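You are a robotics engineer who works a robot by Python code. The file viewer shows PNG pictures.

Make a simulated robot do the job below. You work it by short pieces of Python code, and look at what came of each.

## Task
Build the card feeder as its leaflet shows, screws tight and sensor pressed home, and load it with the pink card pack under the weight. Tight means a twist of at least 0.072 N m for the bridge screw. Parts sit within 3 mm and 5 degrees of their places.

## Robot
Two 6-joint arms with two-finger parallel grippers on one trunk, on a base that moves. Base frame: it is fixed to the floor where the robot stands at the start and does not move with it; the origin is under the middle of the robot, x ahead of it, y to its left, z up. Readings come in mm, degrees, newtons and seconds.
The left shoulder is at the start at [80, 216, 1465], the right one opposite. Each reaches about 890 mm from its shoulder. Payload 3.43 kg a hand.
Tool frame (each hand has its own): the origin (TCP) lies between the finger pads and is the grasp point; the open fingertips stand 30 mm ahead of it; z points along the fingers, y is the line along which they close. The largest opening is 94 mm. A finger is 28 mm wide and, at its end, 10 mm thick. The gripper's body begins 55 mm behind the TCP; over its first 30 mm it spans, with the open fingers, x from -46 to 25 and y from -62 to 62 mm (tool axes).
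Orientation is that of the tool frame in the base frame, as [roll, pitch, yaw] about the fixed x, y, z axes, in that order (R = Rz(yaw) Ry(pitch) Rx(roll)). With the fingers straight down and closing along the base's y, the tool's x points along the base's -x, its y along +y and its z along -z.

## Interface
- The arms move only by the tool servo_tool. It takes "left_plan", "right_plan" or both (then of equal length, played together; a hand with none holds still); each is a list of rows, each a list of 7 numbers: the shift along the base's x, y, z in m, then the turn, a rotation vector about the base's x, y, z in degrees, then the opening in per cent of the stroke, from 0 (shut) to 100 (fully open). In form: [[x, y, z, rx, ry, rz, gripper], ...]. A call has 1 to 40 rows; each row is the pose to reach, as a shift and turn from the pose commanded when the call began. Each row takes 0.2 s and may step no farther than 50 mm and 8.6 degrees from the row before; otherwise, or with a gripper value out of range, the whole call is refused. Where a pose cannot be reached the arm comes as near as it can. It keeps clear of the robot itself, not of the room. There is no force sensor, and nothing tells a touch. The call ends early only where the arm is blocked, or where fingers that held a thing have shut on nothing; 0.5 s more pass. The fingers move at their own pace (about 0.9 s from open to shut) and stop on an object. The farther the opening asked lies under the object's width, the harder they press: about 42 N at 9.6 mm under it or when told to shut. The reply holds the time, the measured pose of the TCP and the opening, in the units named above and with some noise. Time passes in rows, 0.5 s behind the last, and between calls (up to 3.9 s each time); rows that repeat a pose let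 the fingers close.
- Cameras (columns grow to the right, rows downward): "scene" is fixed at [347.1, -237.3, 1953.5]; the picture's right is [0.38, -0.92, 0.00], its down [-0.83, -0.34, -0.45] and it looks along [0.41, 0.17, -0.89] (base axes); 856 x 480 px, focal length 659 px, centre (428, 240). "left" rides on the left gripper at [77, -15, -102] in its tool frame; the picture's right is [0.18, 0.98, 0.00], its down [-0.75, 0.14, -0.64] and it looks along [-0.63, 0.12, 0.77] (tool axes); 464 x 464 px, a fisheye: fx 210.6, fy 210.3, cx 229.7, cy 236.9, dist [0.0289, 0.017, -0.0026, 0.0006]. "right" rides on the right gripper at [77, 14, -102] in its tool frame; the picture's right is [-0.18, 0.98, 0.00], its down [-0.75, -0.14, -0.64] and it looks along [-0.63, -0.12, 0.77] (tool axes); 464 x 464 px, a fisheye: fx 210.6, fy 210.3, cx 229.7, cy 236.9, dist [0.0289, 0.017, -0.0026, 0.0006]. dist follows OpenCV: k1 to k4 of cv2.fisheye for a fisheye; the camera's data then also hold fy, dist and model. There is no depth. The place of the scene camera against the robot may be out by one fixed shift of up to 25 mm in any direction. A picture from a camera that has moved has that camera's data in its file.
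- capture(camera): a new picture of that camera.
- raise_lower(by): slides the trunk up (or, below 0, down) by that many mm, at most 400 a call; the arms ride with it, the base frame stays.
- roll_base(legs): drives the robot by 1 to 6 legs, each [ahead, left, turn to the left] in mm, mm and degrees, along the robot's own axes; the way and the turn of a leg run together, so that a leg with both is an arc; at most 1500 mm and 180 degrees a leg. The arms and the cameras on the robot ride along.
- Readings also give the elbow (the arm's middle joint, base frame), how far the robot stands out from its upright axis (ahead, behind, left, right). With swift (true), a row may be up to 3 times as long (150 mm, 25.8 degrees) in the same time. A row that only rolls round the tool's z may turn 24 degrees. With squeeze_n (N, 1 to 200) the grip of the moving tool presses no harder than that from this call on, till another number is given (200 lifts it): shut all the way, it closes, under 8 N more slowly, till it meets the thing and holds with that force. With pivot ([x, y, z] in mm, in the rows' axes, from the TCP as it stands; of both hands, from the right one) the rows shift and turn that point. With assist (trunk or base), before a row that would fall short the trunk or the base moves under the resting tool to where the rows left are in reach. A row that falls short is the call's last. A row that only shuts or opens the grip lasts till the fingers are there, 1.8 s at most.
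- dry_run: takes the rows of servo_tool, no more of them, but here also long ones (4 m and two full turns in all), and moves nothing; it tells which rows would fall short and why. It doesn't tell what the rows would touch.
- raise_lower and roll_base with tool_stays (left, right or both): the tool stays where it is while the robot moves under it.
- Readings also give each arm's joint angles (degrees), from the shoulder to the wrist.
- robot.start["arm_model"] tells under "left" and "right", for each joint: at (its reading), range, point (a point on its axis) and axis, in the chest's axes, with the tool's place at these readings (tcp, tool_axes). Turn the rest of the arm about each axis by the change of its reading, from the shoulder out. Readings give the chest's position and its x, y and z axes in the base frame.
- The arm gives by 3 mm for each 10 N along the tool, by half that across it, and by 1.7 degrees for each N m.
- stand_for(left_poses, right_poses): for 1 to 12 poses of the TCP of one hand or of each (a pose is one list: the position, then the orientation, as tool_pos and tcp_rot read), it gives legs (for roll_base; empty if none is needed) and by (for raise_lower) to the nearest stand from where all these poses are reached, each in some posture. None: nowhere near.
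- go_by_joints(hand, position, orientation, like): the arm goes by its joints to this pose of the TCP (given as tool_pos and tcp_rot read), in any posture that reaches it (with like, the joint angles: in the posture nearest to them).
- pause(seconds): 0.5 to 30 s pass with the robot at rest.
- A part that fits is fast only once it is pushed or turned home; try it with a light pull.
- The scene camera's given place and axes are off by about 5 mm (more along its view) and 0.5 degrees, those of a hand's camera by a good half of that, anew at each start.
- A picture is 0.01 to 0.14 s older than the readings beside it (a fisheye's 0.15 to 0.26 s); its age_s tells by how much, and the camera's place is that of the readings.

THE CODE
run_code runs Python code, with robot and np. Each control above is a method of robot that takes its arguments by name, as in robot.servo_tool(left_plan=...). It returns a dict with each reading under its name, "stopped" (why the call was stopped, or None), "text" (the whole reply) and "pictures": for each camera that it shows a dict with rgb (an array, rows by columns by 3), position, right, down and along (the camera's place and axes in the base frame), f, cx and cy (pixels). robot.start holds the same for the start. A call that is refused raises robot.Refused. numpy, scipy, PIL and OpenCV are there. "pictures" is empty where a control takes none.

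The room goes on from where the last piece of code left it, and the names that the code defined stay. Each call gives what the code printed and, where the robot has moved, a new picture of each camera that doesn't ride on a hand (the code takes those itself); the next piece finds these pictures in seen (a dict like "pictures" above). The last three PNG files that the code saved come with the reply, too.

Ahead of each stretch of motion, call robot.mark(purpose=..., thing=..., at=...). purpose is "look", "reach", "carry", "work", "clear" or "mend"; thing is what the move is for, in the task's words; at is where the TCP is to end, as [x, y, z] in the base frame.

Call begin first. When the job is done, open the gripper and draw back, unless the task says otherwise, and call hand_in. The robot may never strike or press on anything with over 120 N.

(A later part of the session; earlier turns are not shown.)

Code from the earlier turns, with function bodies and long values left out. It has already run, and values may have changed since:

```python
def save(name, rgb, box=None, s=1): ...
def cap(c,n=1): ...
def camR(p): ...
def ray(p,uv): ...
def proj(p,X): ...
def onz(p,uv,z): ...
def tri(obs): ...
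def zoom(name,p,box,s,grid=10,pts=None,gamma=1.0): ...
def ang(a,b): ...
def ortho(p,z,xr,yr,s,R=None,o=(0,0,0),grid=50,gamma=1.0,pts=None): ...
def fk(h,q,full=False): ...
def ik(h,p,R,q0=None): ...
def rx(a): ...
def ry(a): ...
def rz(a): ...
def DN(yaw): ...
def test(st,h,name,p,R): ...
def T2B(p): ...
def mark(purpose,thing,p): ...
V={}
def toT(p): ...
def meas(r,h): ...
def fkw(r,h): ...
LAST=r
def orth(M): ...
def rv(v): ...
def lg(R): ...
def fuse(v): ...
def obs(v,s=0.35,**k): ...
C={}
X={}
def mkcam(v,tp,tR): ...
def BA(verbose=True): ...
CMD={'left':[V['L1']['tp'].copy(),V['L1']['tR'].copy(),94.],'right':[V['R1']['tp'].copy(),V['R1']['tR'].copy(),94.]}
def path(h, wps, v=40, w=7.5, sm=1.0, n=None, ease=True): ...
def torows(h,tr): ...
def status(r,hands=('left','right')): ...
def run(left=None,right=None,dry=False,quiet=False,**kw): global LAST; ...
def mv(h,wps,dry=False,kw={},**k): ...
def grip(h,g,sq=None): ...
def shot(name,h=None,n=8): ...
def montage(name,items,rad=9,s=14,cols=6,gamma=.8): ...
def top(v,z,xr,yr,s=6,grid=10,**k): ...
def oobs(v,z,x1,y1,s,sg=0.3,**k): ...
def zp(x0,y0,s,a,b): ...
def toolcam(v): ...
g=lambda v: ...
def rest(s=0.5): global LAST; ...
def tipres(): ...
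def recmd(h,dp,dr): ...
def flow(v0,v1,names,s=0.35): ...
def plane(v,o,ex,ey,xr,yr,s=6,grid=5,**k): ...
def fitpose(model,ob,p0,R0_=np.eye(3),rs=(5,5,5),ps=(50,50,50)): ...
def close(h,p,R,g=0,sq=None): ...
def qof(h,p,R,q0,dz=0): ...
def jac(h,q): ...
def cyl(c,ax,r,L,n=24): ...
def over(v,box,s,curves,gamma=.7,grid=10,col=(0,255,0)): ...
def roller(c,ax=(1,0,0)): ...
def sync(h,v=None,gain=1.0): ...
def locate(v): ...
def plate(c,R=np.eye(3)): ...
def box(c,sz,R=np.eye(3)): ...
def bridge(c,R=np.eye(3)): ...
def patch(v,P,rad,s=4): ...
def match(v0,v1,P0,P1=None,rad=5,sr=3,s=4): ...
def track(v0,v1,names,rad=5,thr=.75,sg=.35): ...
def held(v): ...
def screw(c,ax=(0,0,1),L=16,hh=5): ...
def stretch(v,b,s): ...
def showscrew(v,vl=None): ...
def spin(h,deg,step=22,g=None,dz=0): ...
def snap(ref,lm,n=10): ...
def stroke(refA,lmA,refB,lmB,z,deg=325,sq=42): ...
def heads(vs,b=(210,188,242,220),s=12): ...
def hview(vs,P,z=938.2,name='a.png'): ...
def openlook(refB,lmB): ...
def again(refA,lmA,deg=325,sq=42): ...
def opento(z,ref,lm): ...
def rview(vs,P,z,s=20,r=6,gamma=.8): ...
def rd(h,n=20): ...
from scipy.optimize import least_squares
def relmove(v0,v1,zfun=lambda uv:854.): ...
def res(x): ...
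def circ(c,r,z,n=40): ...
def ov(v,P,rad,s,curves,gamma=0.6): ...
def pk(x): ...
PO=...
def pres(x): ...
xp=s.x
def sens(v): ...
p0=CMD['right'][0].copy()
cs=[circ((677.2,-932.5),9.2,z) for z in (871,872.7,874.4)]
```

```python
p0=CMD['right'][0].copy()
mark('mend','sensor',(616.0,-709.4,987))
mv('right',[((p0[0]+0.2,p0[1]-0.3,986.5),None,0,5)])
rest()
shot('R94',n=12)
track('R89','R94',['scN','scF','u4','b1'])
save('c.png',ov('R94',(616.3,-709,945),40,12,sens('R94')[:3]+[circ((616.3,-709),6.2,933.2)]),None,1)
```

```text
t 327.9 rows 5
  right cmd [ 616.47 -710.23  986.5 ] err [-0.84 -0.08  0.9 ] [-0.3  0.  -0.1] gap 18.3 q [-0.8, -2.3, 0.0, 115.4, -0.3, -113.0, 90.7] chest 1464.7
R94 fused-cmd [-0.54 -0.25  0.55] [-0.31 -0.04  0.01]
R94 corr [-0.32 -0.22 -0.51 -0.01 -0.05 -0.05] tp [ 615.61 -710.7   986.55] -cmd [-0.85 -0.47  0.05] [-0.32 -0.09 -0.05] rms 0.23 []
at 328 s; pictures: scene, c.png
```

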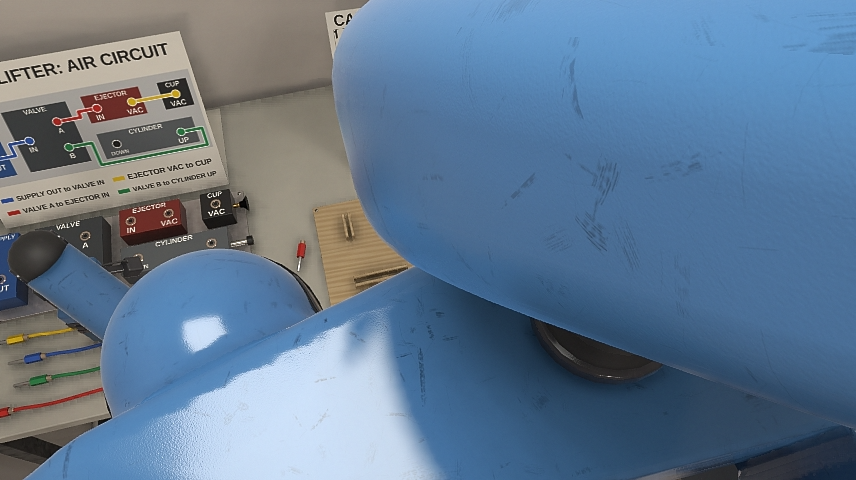

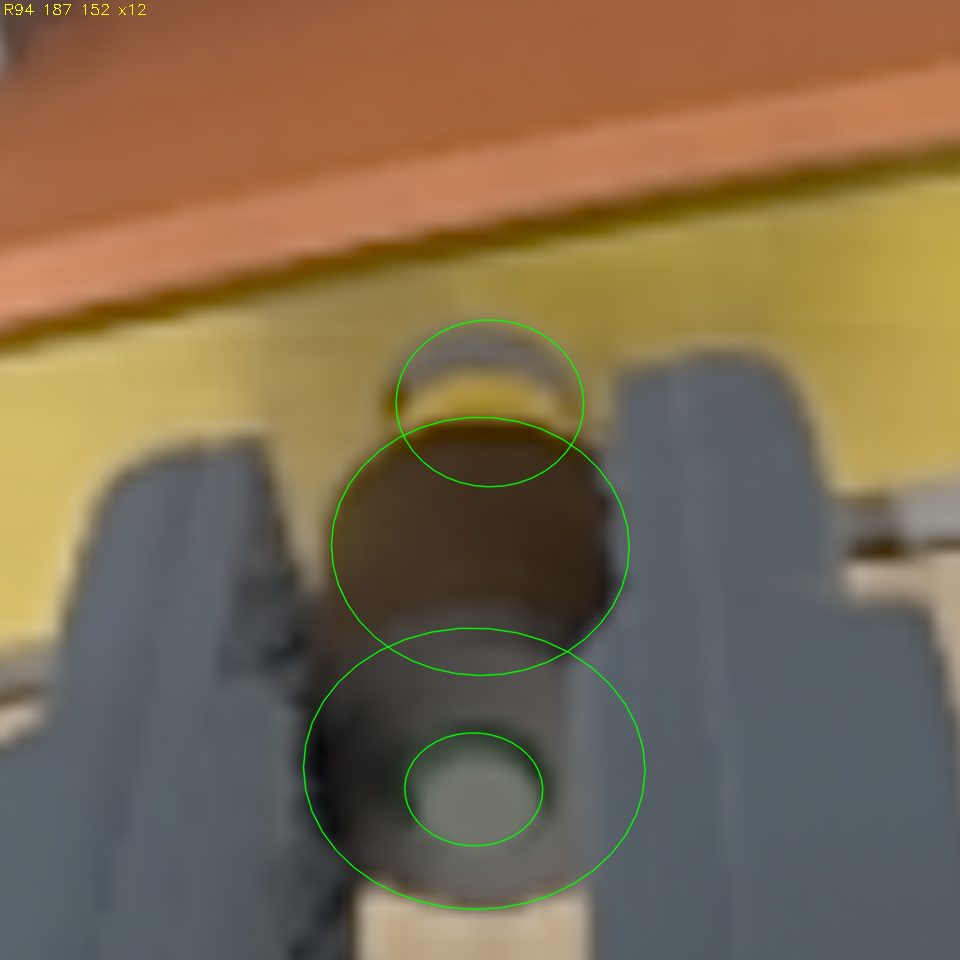

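```python
mark('work','sensor',(615.6,-709.3,969.0))
mv('right',[((616.3,-709.9,982.5),None,0,2.5),((616.3,-709.95,976),None,0,2.5)],sm=0)
z=meas(LAST,'right')[0][2];print(z)
if z<978.3:
    mv('right',[((616.3,-710.1,958.0),None,0,2.8)])
    rest()
    shot('R95',n=12)
    track('R91','R95',['scN','scF','u4','b1'])
    save('c.png',np.hstack([ov(v,C[v]['tp']+[0,0,-24],30,12,sens(v)[:3]) for v in ('R91','R95')]),None,1)
```

```text
t 329.8 rows 5
  right cmd [ 616.3  -709.95  976.  ] err [ 0.4  -1.27  0.4 ] [-0.3  0.  -0.1] gap 18.3 q [-0.9, -2.6, 0.0, 113.8, -0.3, -111.1, 90.9] chest 1464.7
976.4
t 331.7 rows 9
  right cmd [ 616.3 -710.1  958. ] err [-0.65  1.01 11.6 ] [-0.3 -0.3  0. ] gap 18.3 q [-1.0, -2.7, 0.0, 112.4, -0.4, -109.5, 91.0] chest 1465.4
R95 fused-cmd [-0.06  1.23 10.96] [-0.36 -0.3  -0.02]
R95 corr [-0.74 -0.45  0.08 -0.05 -0.02 -0.04] tp [ 615.5  -709.32  969.03] -cmd [-0.8   0.78 11.03] [-0.41 -0.32 -0.06] rms 0.11 []
at 332 s; pictures: scene, c.png
```

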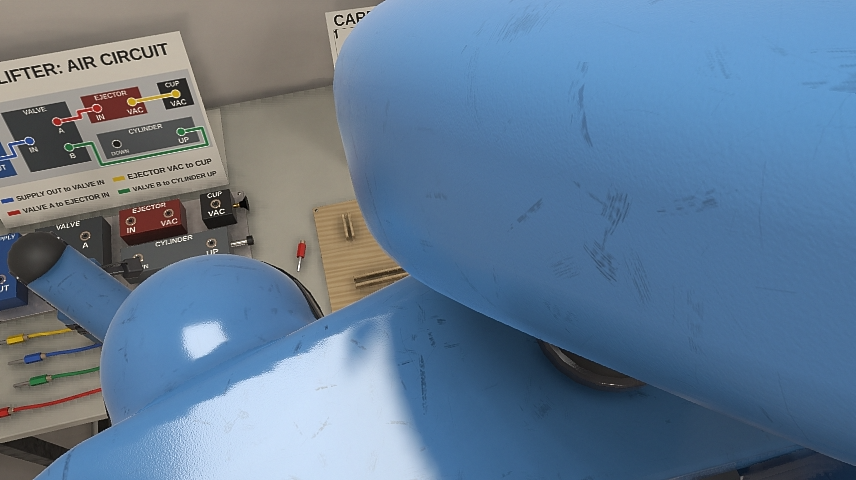

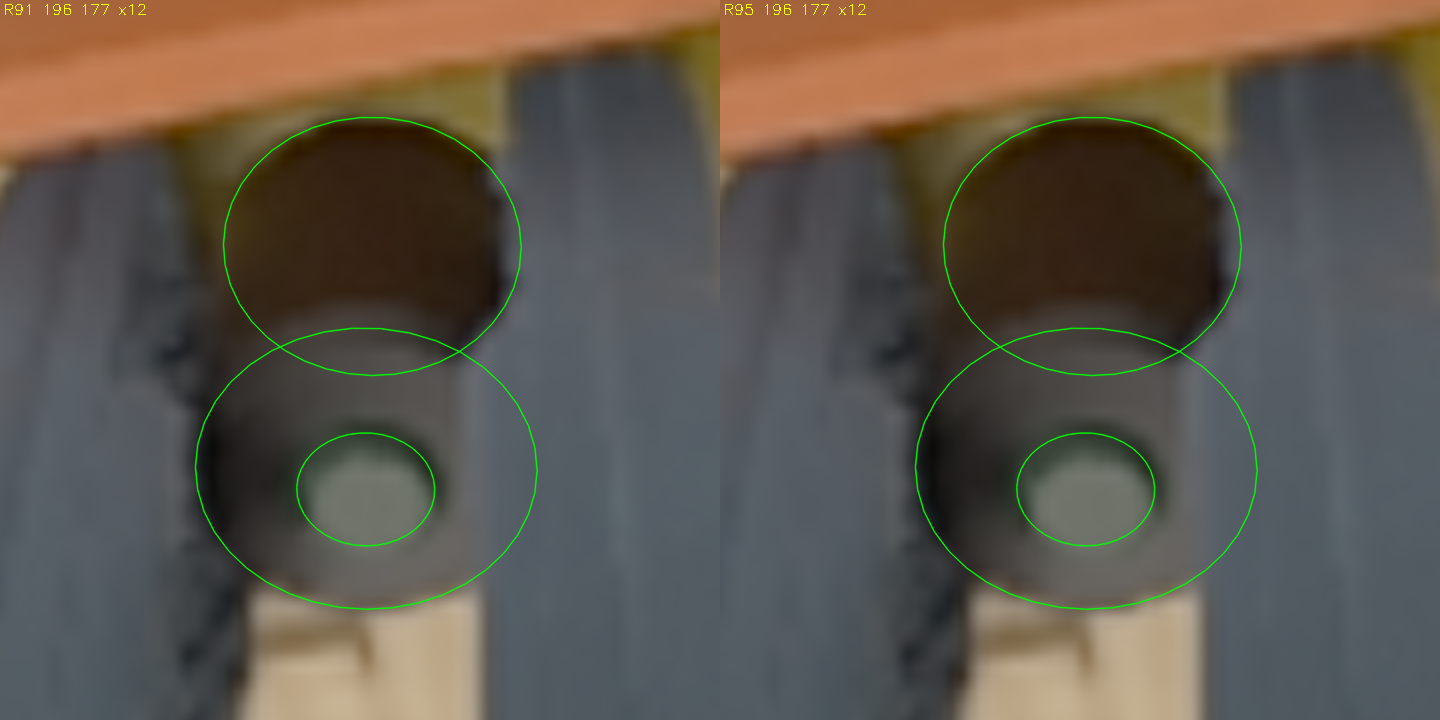

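```python
mark('work','sensor',(615.6,-709.3,969.2))
mv('right',[((616.25,-709.9,968.0),None,0,3.5),((616.25,-709.9,970.4),None,0,1.2)],sm=0)
rest()
shot('R96',n=12)
track('R92','R96',['scN','scF','u4','b1'])
zoom('a.png',V['R96'],(345,30,425,125),10,grid=10,gamma=0.7)
zoom('b.png',V['R81'],(262,212,337,272),12,grid=10,gamma=0.7)
zoom('c.png',V['R84'],(180,0,300,60),10,grid=10,gamma=0.7)
```

```text
t 333.4 rows 5
  right cmd [ 616.25 -709.9   970.4 ] err [-0.52  0.75 -0.8 ] [-0.4 -0.2  0. ] gap 18.3 q [-1.1, -3.0, 0.0, 113.0, -0.4, -109.9, 91.1] chest 1464.3
R96 fused-cmd [-0.41  0.49 -1.28] [-0.36 -0.17 -0.05]
R96 corr [-0.29  0.11  0.05  0.    0.01 -0.  ] tp [ 615.55 -709.3   969.18] -cmd [-0.7   0.6  -1.22] [-0.36 -0.16 -0.05] rms 0.04 []
at 334 s; pictures: scene, a.png, b.png, c.png
```

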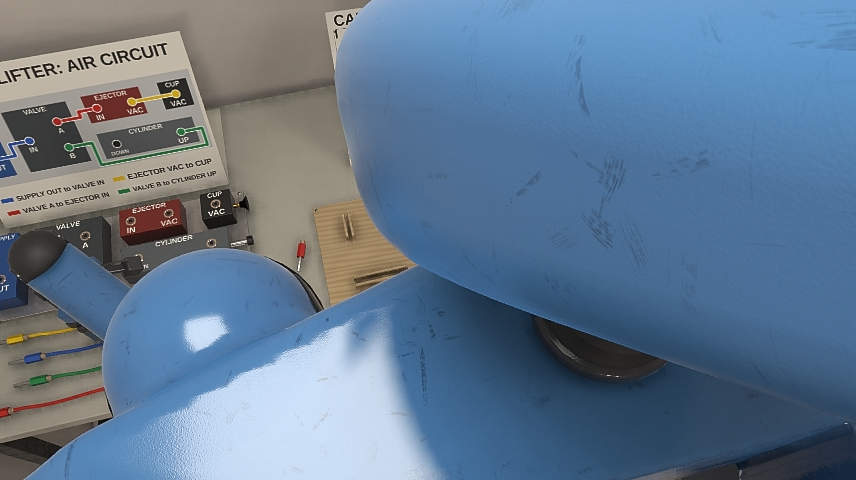

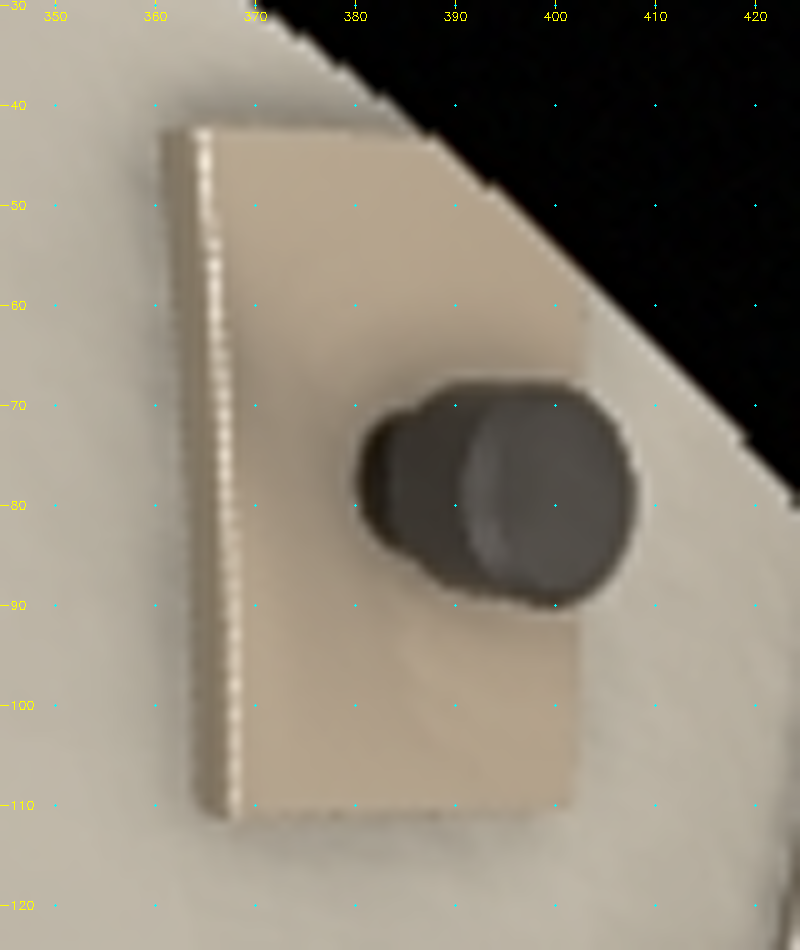

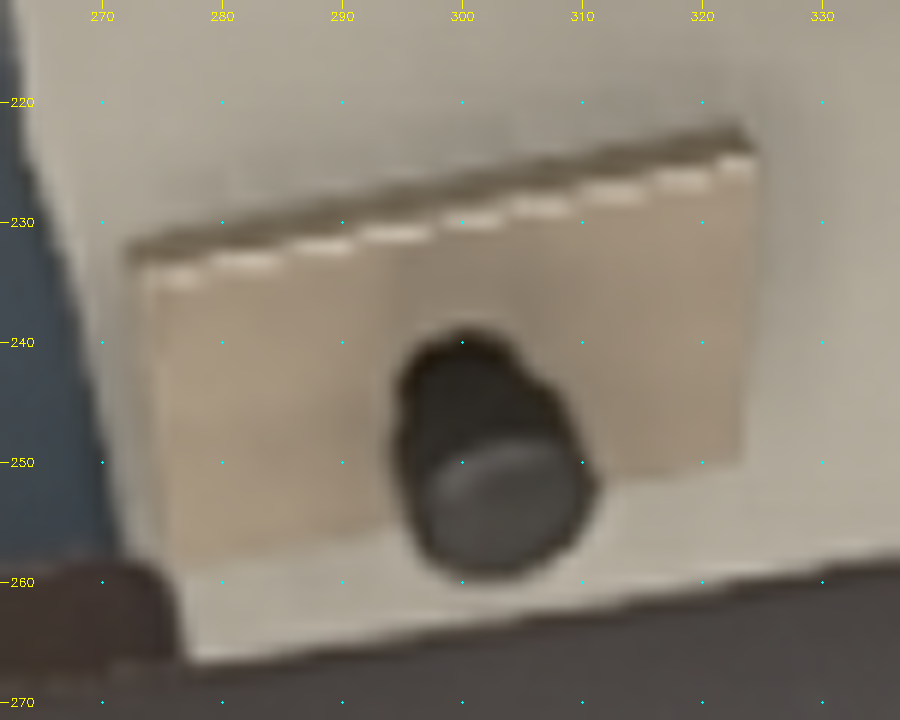

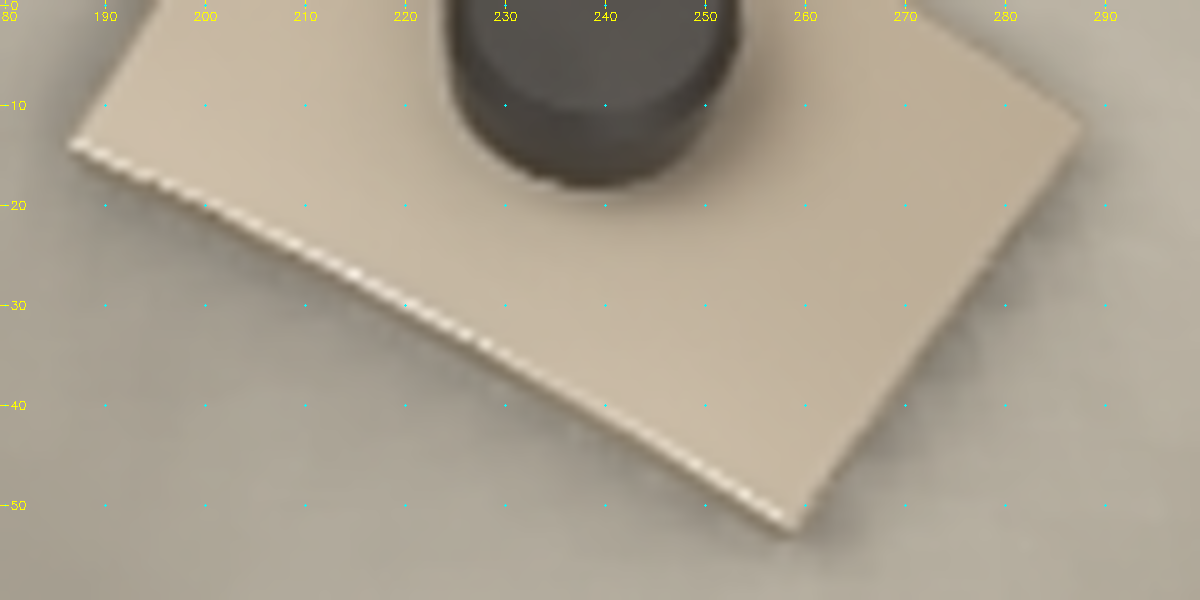

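```python
mark('clear','sensor',(616.25,-709.9,970.4))
grip('right',34)
shot('R97',n=12)
track('R96','R97',['scN','scF','u4','b1'])
save('c.png',np.hstack([ov(v,(616,-709,945),30,12,sens('R96')[:3]) for v in ('R96','R97')]),None,1)
```

```text
t 334.7 rows 1
  right cmd [ 616.25 -709.9   970.4 ] err [0.77 0.31 0.6 ] [-0.4 -0.3  0. ] gap 34.4 q [-1.1, -2.8, 0.0, 113.1, -0.4, -110.1, 91.0] chest 1464.0
R97 fused-cmd [0.84 0.35 0.14] [-0.4  -0.24 -0.  ]
R97 corr [-0.92  0.59  0.83  0.04  0.02 -0.  ] tp [ 616.17 -708.96  971.37] -cmd [-0.08  0.94  0.97] [-0.36 -0.22 -0.01] rms 0.08 []
at 335 s; pictures: scene, c.png
```

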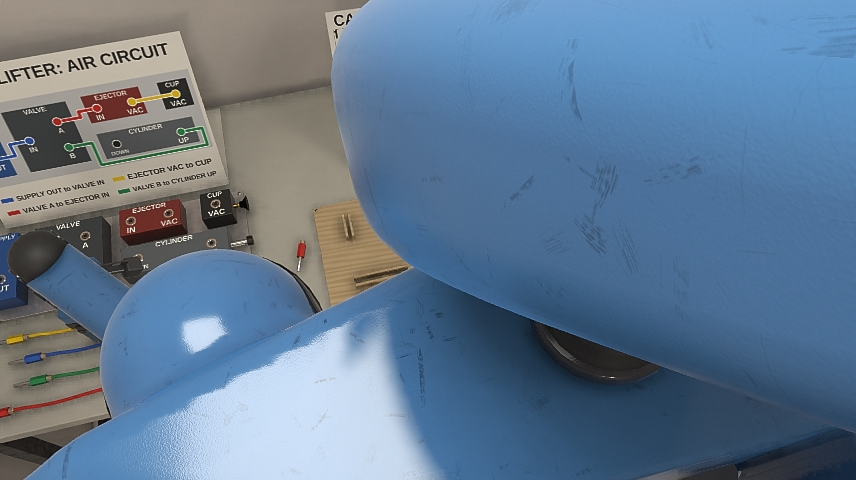

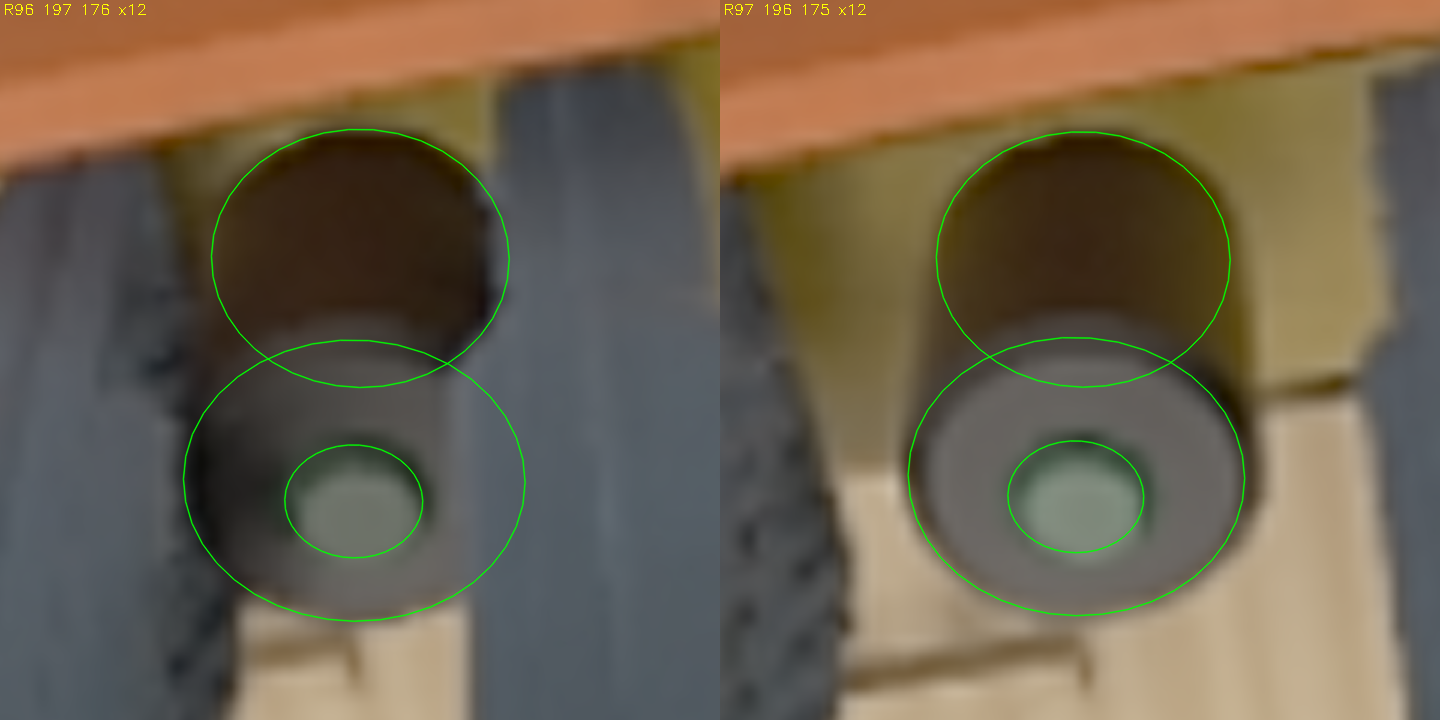

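```python
WO=[('R96',(-1,1,0),(364.3,42.3),1),('R96',(-1,-1,0),(367.7,111.3),1),('R96',(1,-1,0),(401.8,110.3),1),('R96',(-1,1,1),(360.5,42.5),.7),
('R81',(-1,-1,0),(273.3,233.7),1),('R81',(-1,1,0),(324.7,224.2),1),('R81',(1,1,0),(323.7,250.2),1),('R81',(-1,-1,1),(271.8,231.7),.7),('R81',(-1,1,1),(323.3,221.7),.7),
('R84',(-1,1,0),(186,14.2),1),('R84',(-1,-1,0),(259,53),1),('R84',(1,-1,0),(287.8,12),1)]
def wres(x):
    f=pk(x);r=[]
    for v,k,uv,w in WO: r+=list((np.array(proj(C[v],f(*k))).ravel()-uv)*w/0.4)
    return np.r_[r,x[3:5]/0.01,(x[2]-x[8]-850)/0.5]
s=least_squares(wres,[790,-637,856,0,0,4,47,70,6]);print(s.x.round(2),s.fun.round(1))
xw=s.x;f=pk(xw)
cu=[[f(1,1,c),f(1,-1,c),f(-1,-1,c),f(-1,1,c),f(1,1,c)] for c in (0,)]+[circ(xw[:2],10,880),circ(xw[:2],10,866),circ(xw[:2],7,856)]
save('a.png',np.hstack([ov(v,(xw[0],xw[1],865),38,7,cu,0.8) for v in ('R88','R81','R35')]),None,1)
# pocket
def rect(x0,x1,y0,y1,z): return [(x0,y0,z)]+[(x,y0,z) for x in np.linspace(x0,x1,10)]+[(x1,y,z) for y in np.linspace(y0,y1,10)]+[(x,y1,z) for x in np.linspace(x1,x0,10)]+[(x0,y,z) for y in np.linspace(y1,y0,10)]
im=top('R88',956.6,(565,670),(-700,-590),s=8,grid=10)
print(type(im))
if im is not None: save('b.png',np.hstack([im,top('R81',956.6,(565,670),(-700,-590),s=8,grid=10)]),None,1)
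if im is not None: save('c.png',np.hstack([top('R88',928.3,(565,670),(-700,-590),s=8,grid=10),top('R81',928.3,(565,670),(-700,-590),s=8,grid=10)]),None,1)
```

```text
[ 792.73 -633.5   856.11    0.     -0.      3.19   47.2    71.23    6.06] [-1.  -0.4 -0.6  1.  -0.5  0.7  0.2  0.5 -2.5  2.  -0.6  0.8 -2.  -1.  -0.4 -0.1 -0.6  0.2 -1.5 -0.8 -2.2 -1.4 -0.1 -1.   0.  -0.   0.1]
<class 'numpy.ndarray'>
at 335 s; pictures: a.png, b.png, c.png
```

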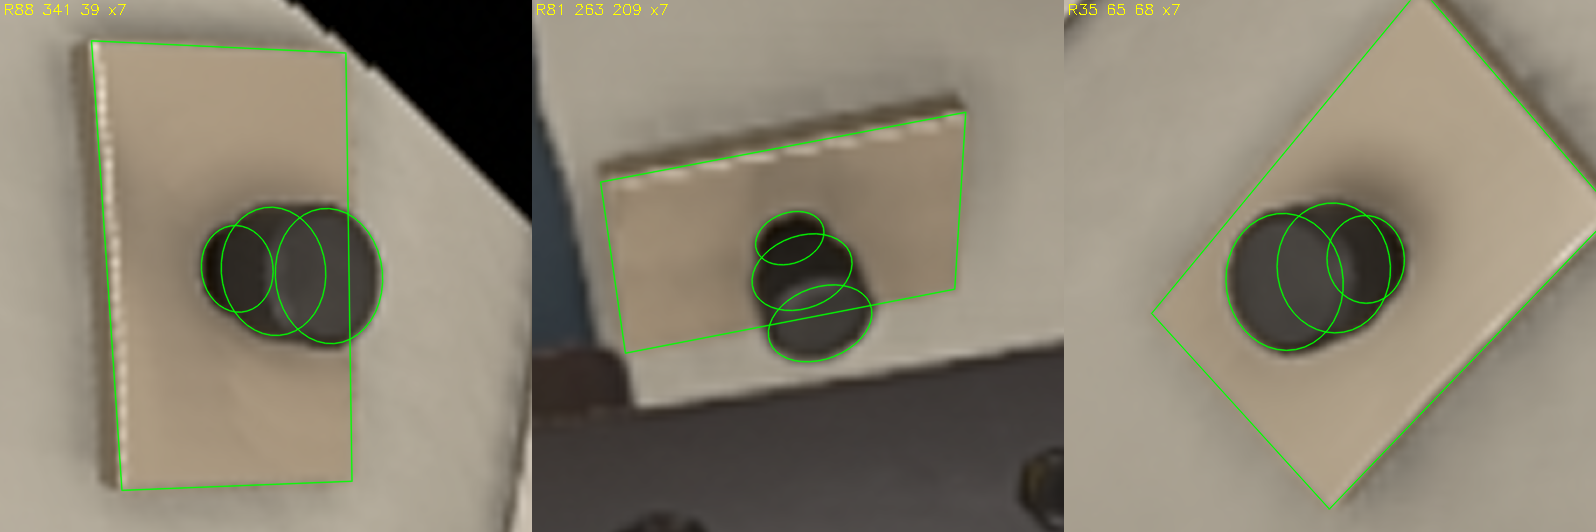

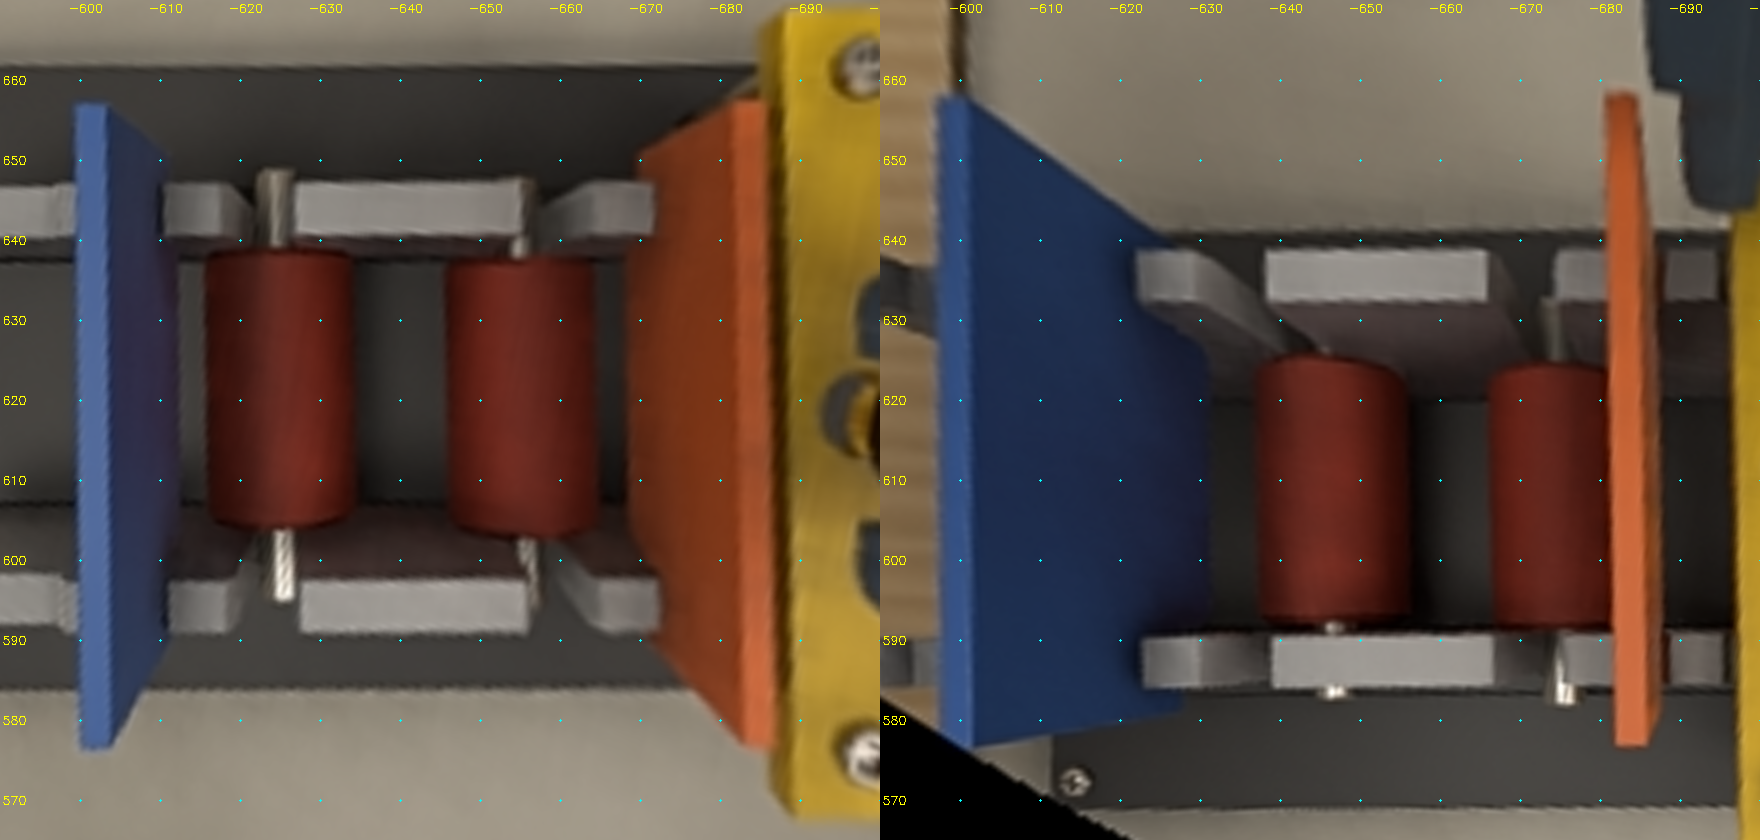

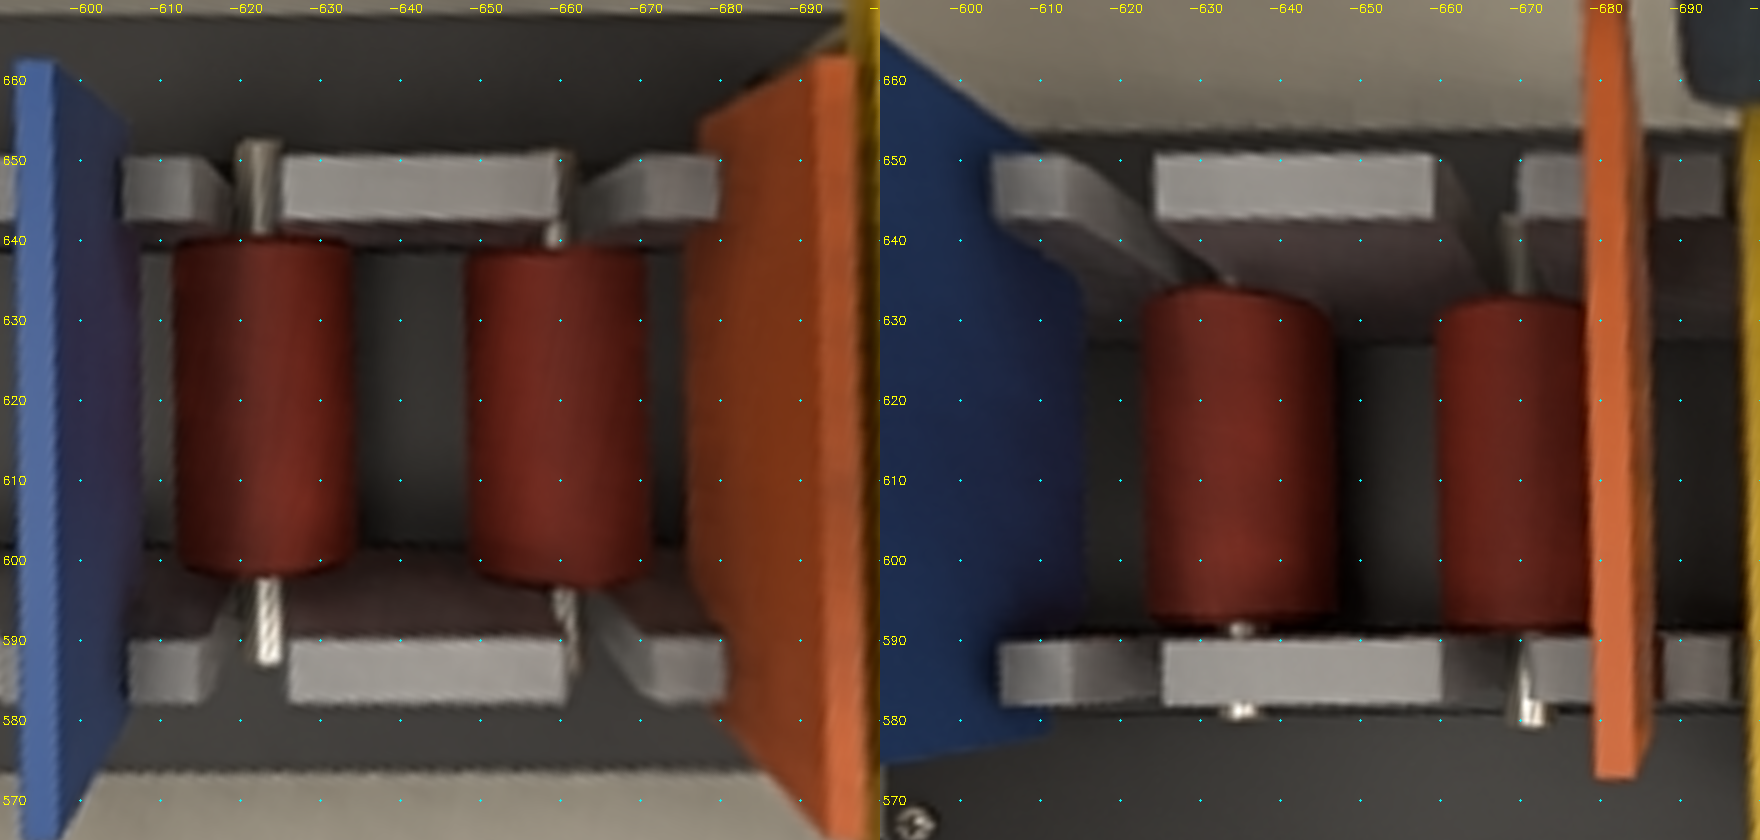

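```python
sync('left','L86',0.5)
print(CMD['left'][0])
Rp=path('right',[((616.3,-722,982),None,34,12),((630,-770,992),None,36,35),((715,-885,975),DN(-87),40,40)])
n=len(Rp);print(n)
Lp=path('left',[((634.2,38.4,935),DN(84.7),70),((634.2,38.4,913),DN(84.7),64)],n=n)
mark('reach','pink card pack',(634.2,38.4,909.5))
run(left=Lp,right=Rp)
rest()
shot('L98',n=12);shot('R98',n=4)
f=pk(xp)
cu=[[f(1,1,c),f(1,0,c),f(1,-1,c),f(0,-1,c),f(-1,-1,c),f(-1,0,c),f(-1,1,c),f(0,1,c),f(1,1,c)] for c in (0,1)]
save('a.png',ov('L98',f(0,0,.3),70,7,cu,0.8),None,1)
zoom('c.png',V['L98'],(170,120,290,255),8,grid=10,gamma=0.8)
```

```text
[632.42  38.28 948.36]
9
t 337.1 rows 9
  left cmd [634.2  38.4 913. ] err [ 0.94 -0.25  0.8 ] [0.11 0.09 0.3 ] gap 63.5 q [42.6, 19.5, 0.0, 74.1, -0.2, -93.6, 42.2] chest 1463.9
  right cmd [ 715. -885.  975.] err [-0.8   1.55 -0.5 ] [ 0.02 -0.3  -0.2 ] gap 40.4 q [21.6, 17.2, 0.0, 88.5, 0.1, -105.4, 65.7] chest 1463.9
L98 fused-cmd [ 0.11 -0.25  0.63] [0.17 0.21 0.26]
R98 fused-cmd [-1.11  2.23 -0.7 ] [ 0.03 -0.32 -0.17]
at 338 s; pictures: scene, a.png, c.png
```

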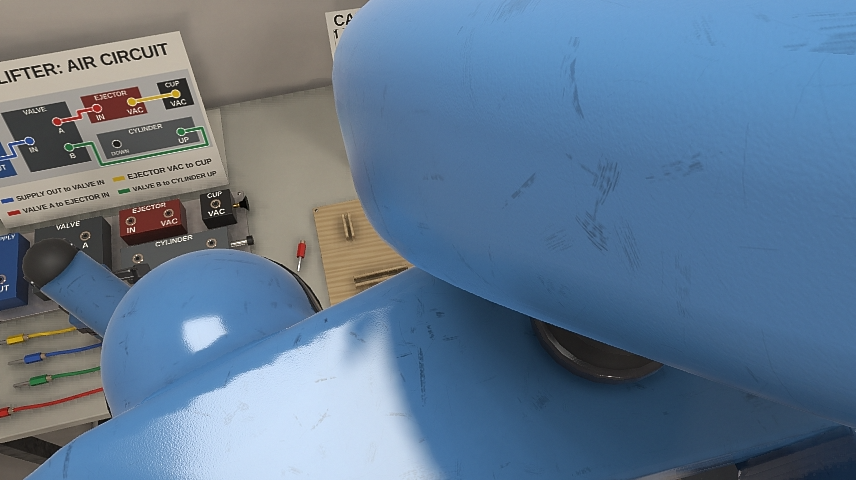

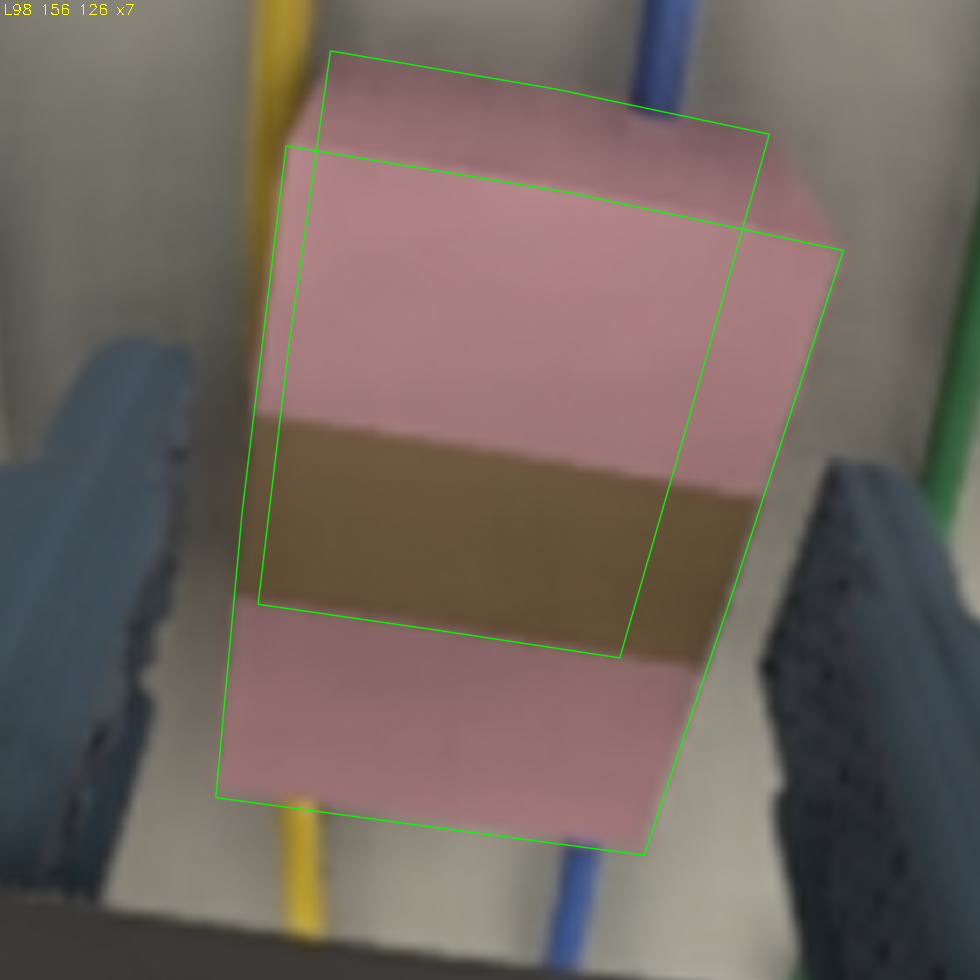

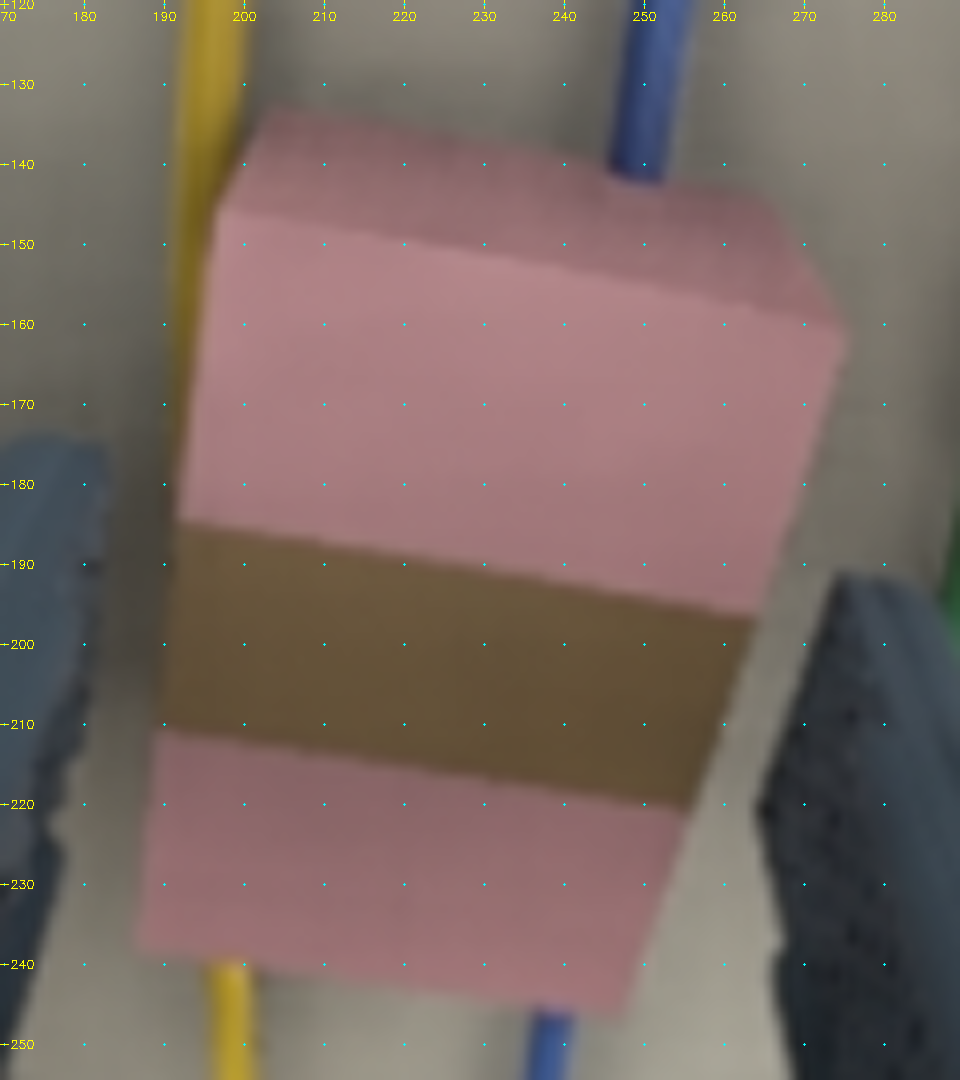

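```python
PO+=[('L98',(1,-1,0),(196.7,145.7),1),('L98',(-1,-1,0),(276.0,161.3),1),('L98',(1,1,0),(186.3,238.0),1),('L98',(-1,1,0),(247.4,247.2),1),('L98',(1,-1,1),(203.0,132.3),.7),('L98',(-1,-1,1),(264.7,144.0),.7)]
def pres(x):
    f=pk(x);r=[]
    for v,k,uv,w in PO:
        P=f(*k)+(np.r_[x[9:11],0] if v=='S0' else x[11:14] if v=='L86' else 0)
        r+=list((np.array(proj(C[v],P)).ravel()-uv)*w/0.3)
    return np.r_[r,x[3:5]/0.3,x[9:11]/2,x[11:14]/0.8,(x[2]-x[8]-850)/1]
s=least_squares(pres,np.r_[xp,0,0,0]);print(s.x.round(2),s.fun.round(1));xp2=s.x
tp=C['L98']['tp'];print(tp)
d=np.r_[xp2[:2],909.5]-tp;print(d)
if np.abs(d[:2]).max()<2.5:
    p=CMD['left'][0]+d
    close('left',p,DN(90+xp2[5]-0.2),0,20)
    shot('L99',n=12)
    f=pk(xp2)
    cu=[[f(1,1,c),f(1,0,c),f(1,-1,c),f(0,-1,c),f(-1,-1,c),f(-1,0,c),f(-1,1,c),f(0,1,c),f(1,1,c)] for c in (0,1)]
    save('a.png',ov('L99',f(0,0,.3),70,7,cu,0.8),None,1)
```

```text
[634.24  38.12 889.81   0.17  -0.37  -5.41  50.44  75.36  40.82   0.71  -0.12  -0.01   0.22   0.56] [ 0.5 -1.  -1.   0.9 -0.2  0.1 -0.5 -0.5  0.  -0.4  1.7  0.9  0.5 -0.  -1.4  0.1 -0.   0.   1.8  0.1 -0.7  0.4 -0.5 -1.1  0.1  1.6 -0.2 -0.6  0.3 -0.3  1.9
  0.5  0.6 -1.2  0.4 -0.1 -0.   0.3  0.7 -1. ]
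[634.31  38.15 913.63]
[-0.07 -0.03 -4.13]
t 339.3 rows 2
  left cmd [634.13  38.37 908.87] err [-0.91 -0.31  0.83] [0.21 0.08 0.21] gap 50.4 q [42.5, 19.4, 0.0, 73.5, -0.2, -92.9, 42.0] chest 1463.9
L99 fused-cmd [-0.33 -0.6   1.15] [0.23 0.13 0.2 ]
at 339 s; pictures: scene, a.png
```

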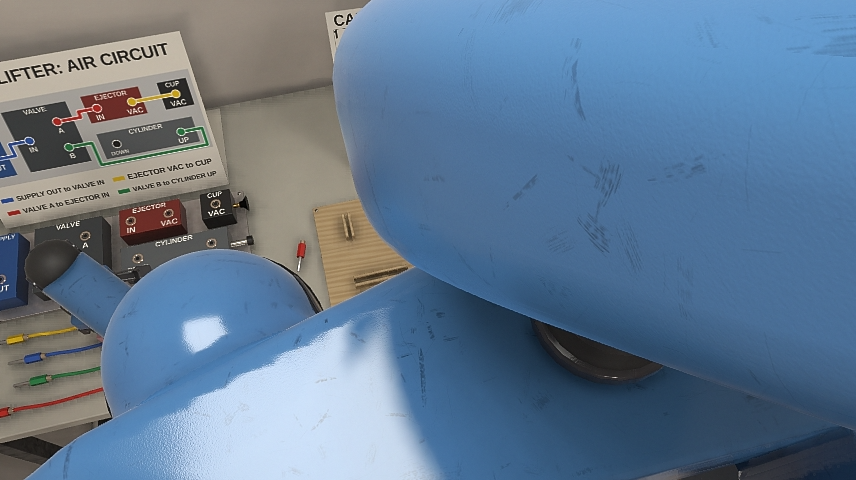

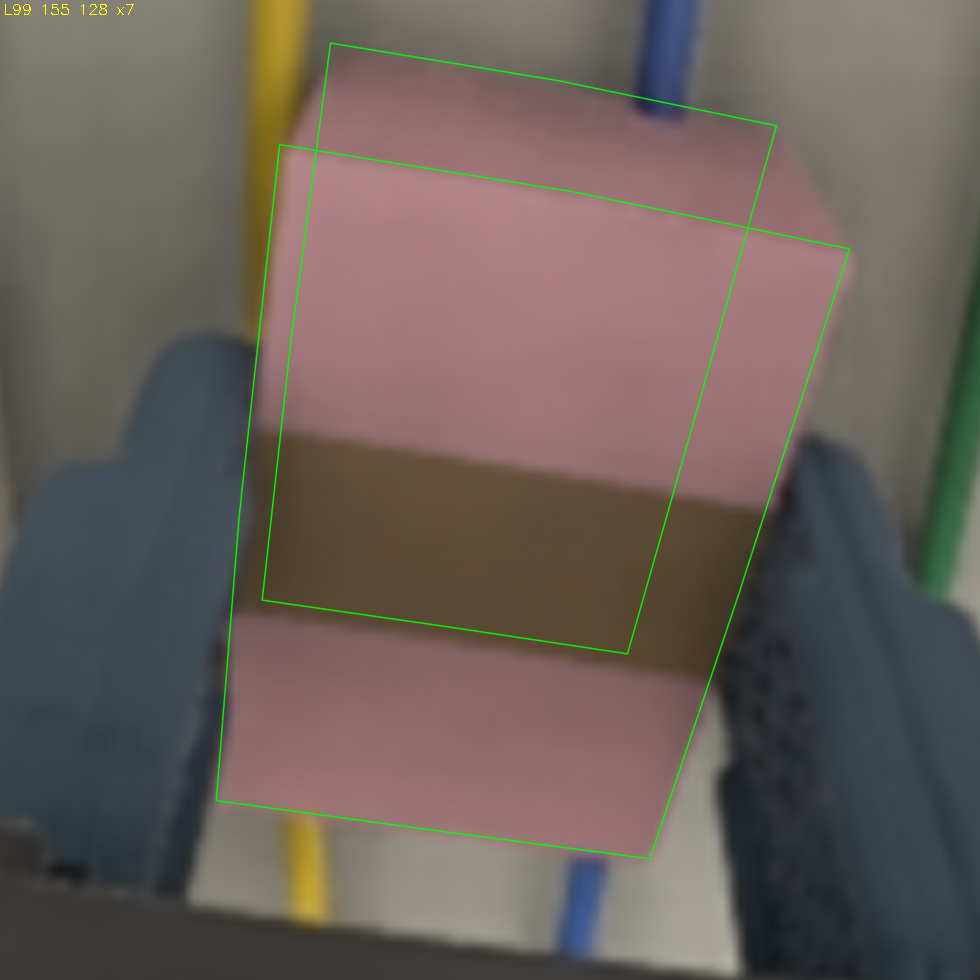

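```python
mark('carry','pink card pack',(616.2,-643.0,963))
z0=LAST['chest position'][2]
r=robot.raise_lower(by=30)
print(r['stopped'],r['chest position'][2]-z0)
dz=r['chest position'][2]-z0
LAST=r
for h in ('left','right'): CMD[h][0]=CMD[h][0]+[0,0,dz]
status(LAST)
assert r['stopped'] is None and r['left_finger_gap']>48
wps=[((633,15,965),DN(85),0,20),((628,-120,1005),DN(87),0,40),((620,-450,1025),DN(90),0,42),((616.6,-600,1028),DN(90.3),0,32),((616.3,-633,1027),DN(90.3),0,14),((616.3,-641.5,1024),DN(90.3),0,6)]
Lp=path('left',wps)
d=run(left=Lp,dry=True);print(d if not isinstance(d,dict) else d['text'])
```

```text
None 31.299999999999955
  left cmd [634.13  38.37 940.17] err [ 1.18  0.52 -1.67] [0.32 0.17 0.21] gap 50.4 q [42.5, 19.5, 0.0, 73.4, -0.2, -92.8, 41.9] chest 1495.2
  right cmd [ 715.  -885.  1006.3] err [-2.58  3.35 -1.8 ] [ 0.01 -0.2  -0.2 ] gap 40.4 q [21.6, 17.1, 0.0, 88.6, 0.1, -105.4, 65.7] chest 1495.2
24 rows: every row is in reach
every row is in reach
at 340 s; pictures: scene
```

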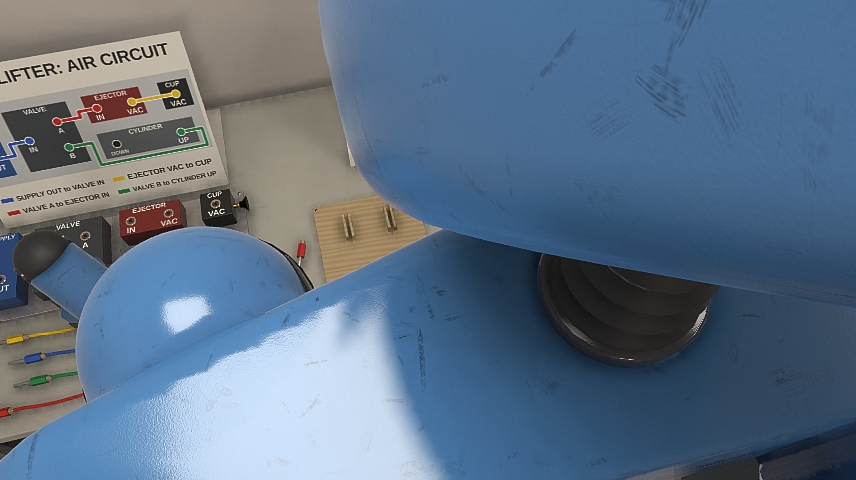

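```python
shot('L100',n=4)
run(left=Lp)
rest()
shot('L101',n=14)
save('a.png',np.hstack([V['L100']['rgb'],robot.capture(camera='right')['pictures']['right']['rgb']]),None,1)
save('b.png',V['L101']['rgb'],None,2)
X['senB']=np.array([616.0,-709.0,958.8])
montage('c.png',[('L101',n) for n in ['scN','scF','b1','b2','b3','b4','u1','u4','t2','t3','senB']])
```

```text
L100 fused-cmd [ 0.18 -0.12 -1.39] [0.31 0.17 0.22]
t 345.4 rows 24
  left cmd [ 616.3 -641.5 1024. ] err [ 0.58 -1.57 -0.2 ] [ 0.1 -0.2 -0.1] gap 50.4 q [-47.5, 22.6, 0.0, 83.7, -0.2, -106.3, 137.5] chest 1495.5
L101 fused-cmd [-0.32 -1.6   0.86] [ 0.13 -0.18 -0.1 ]
at 346 s; pictures: scene, a.png, b.png, c.png
```

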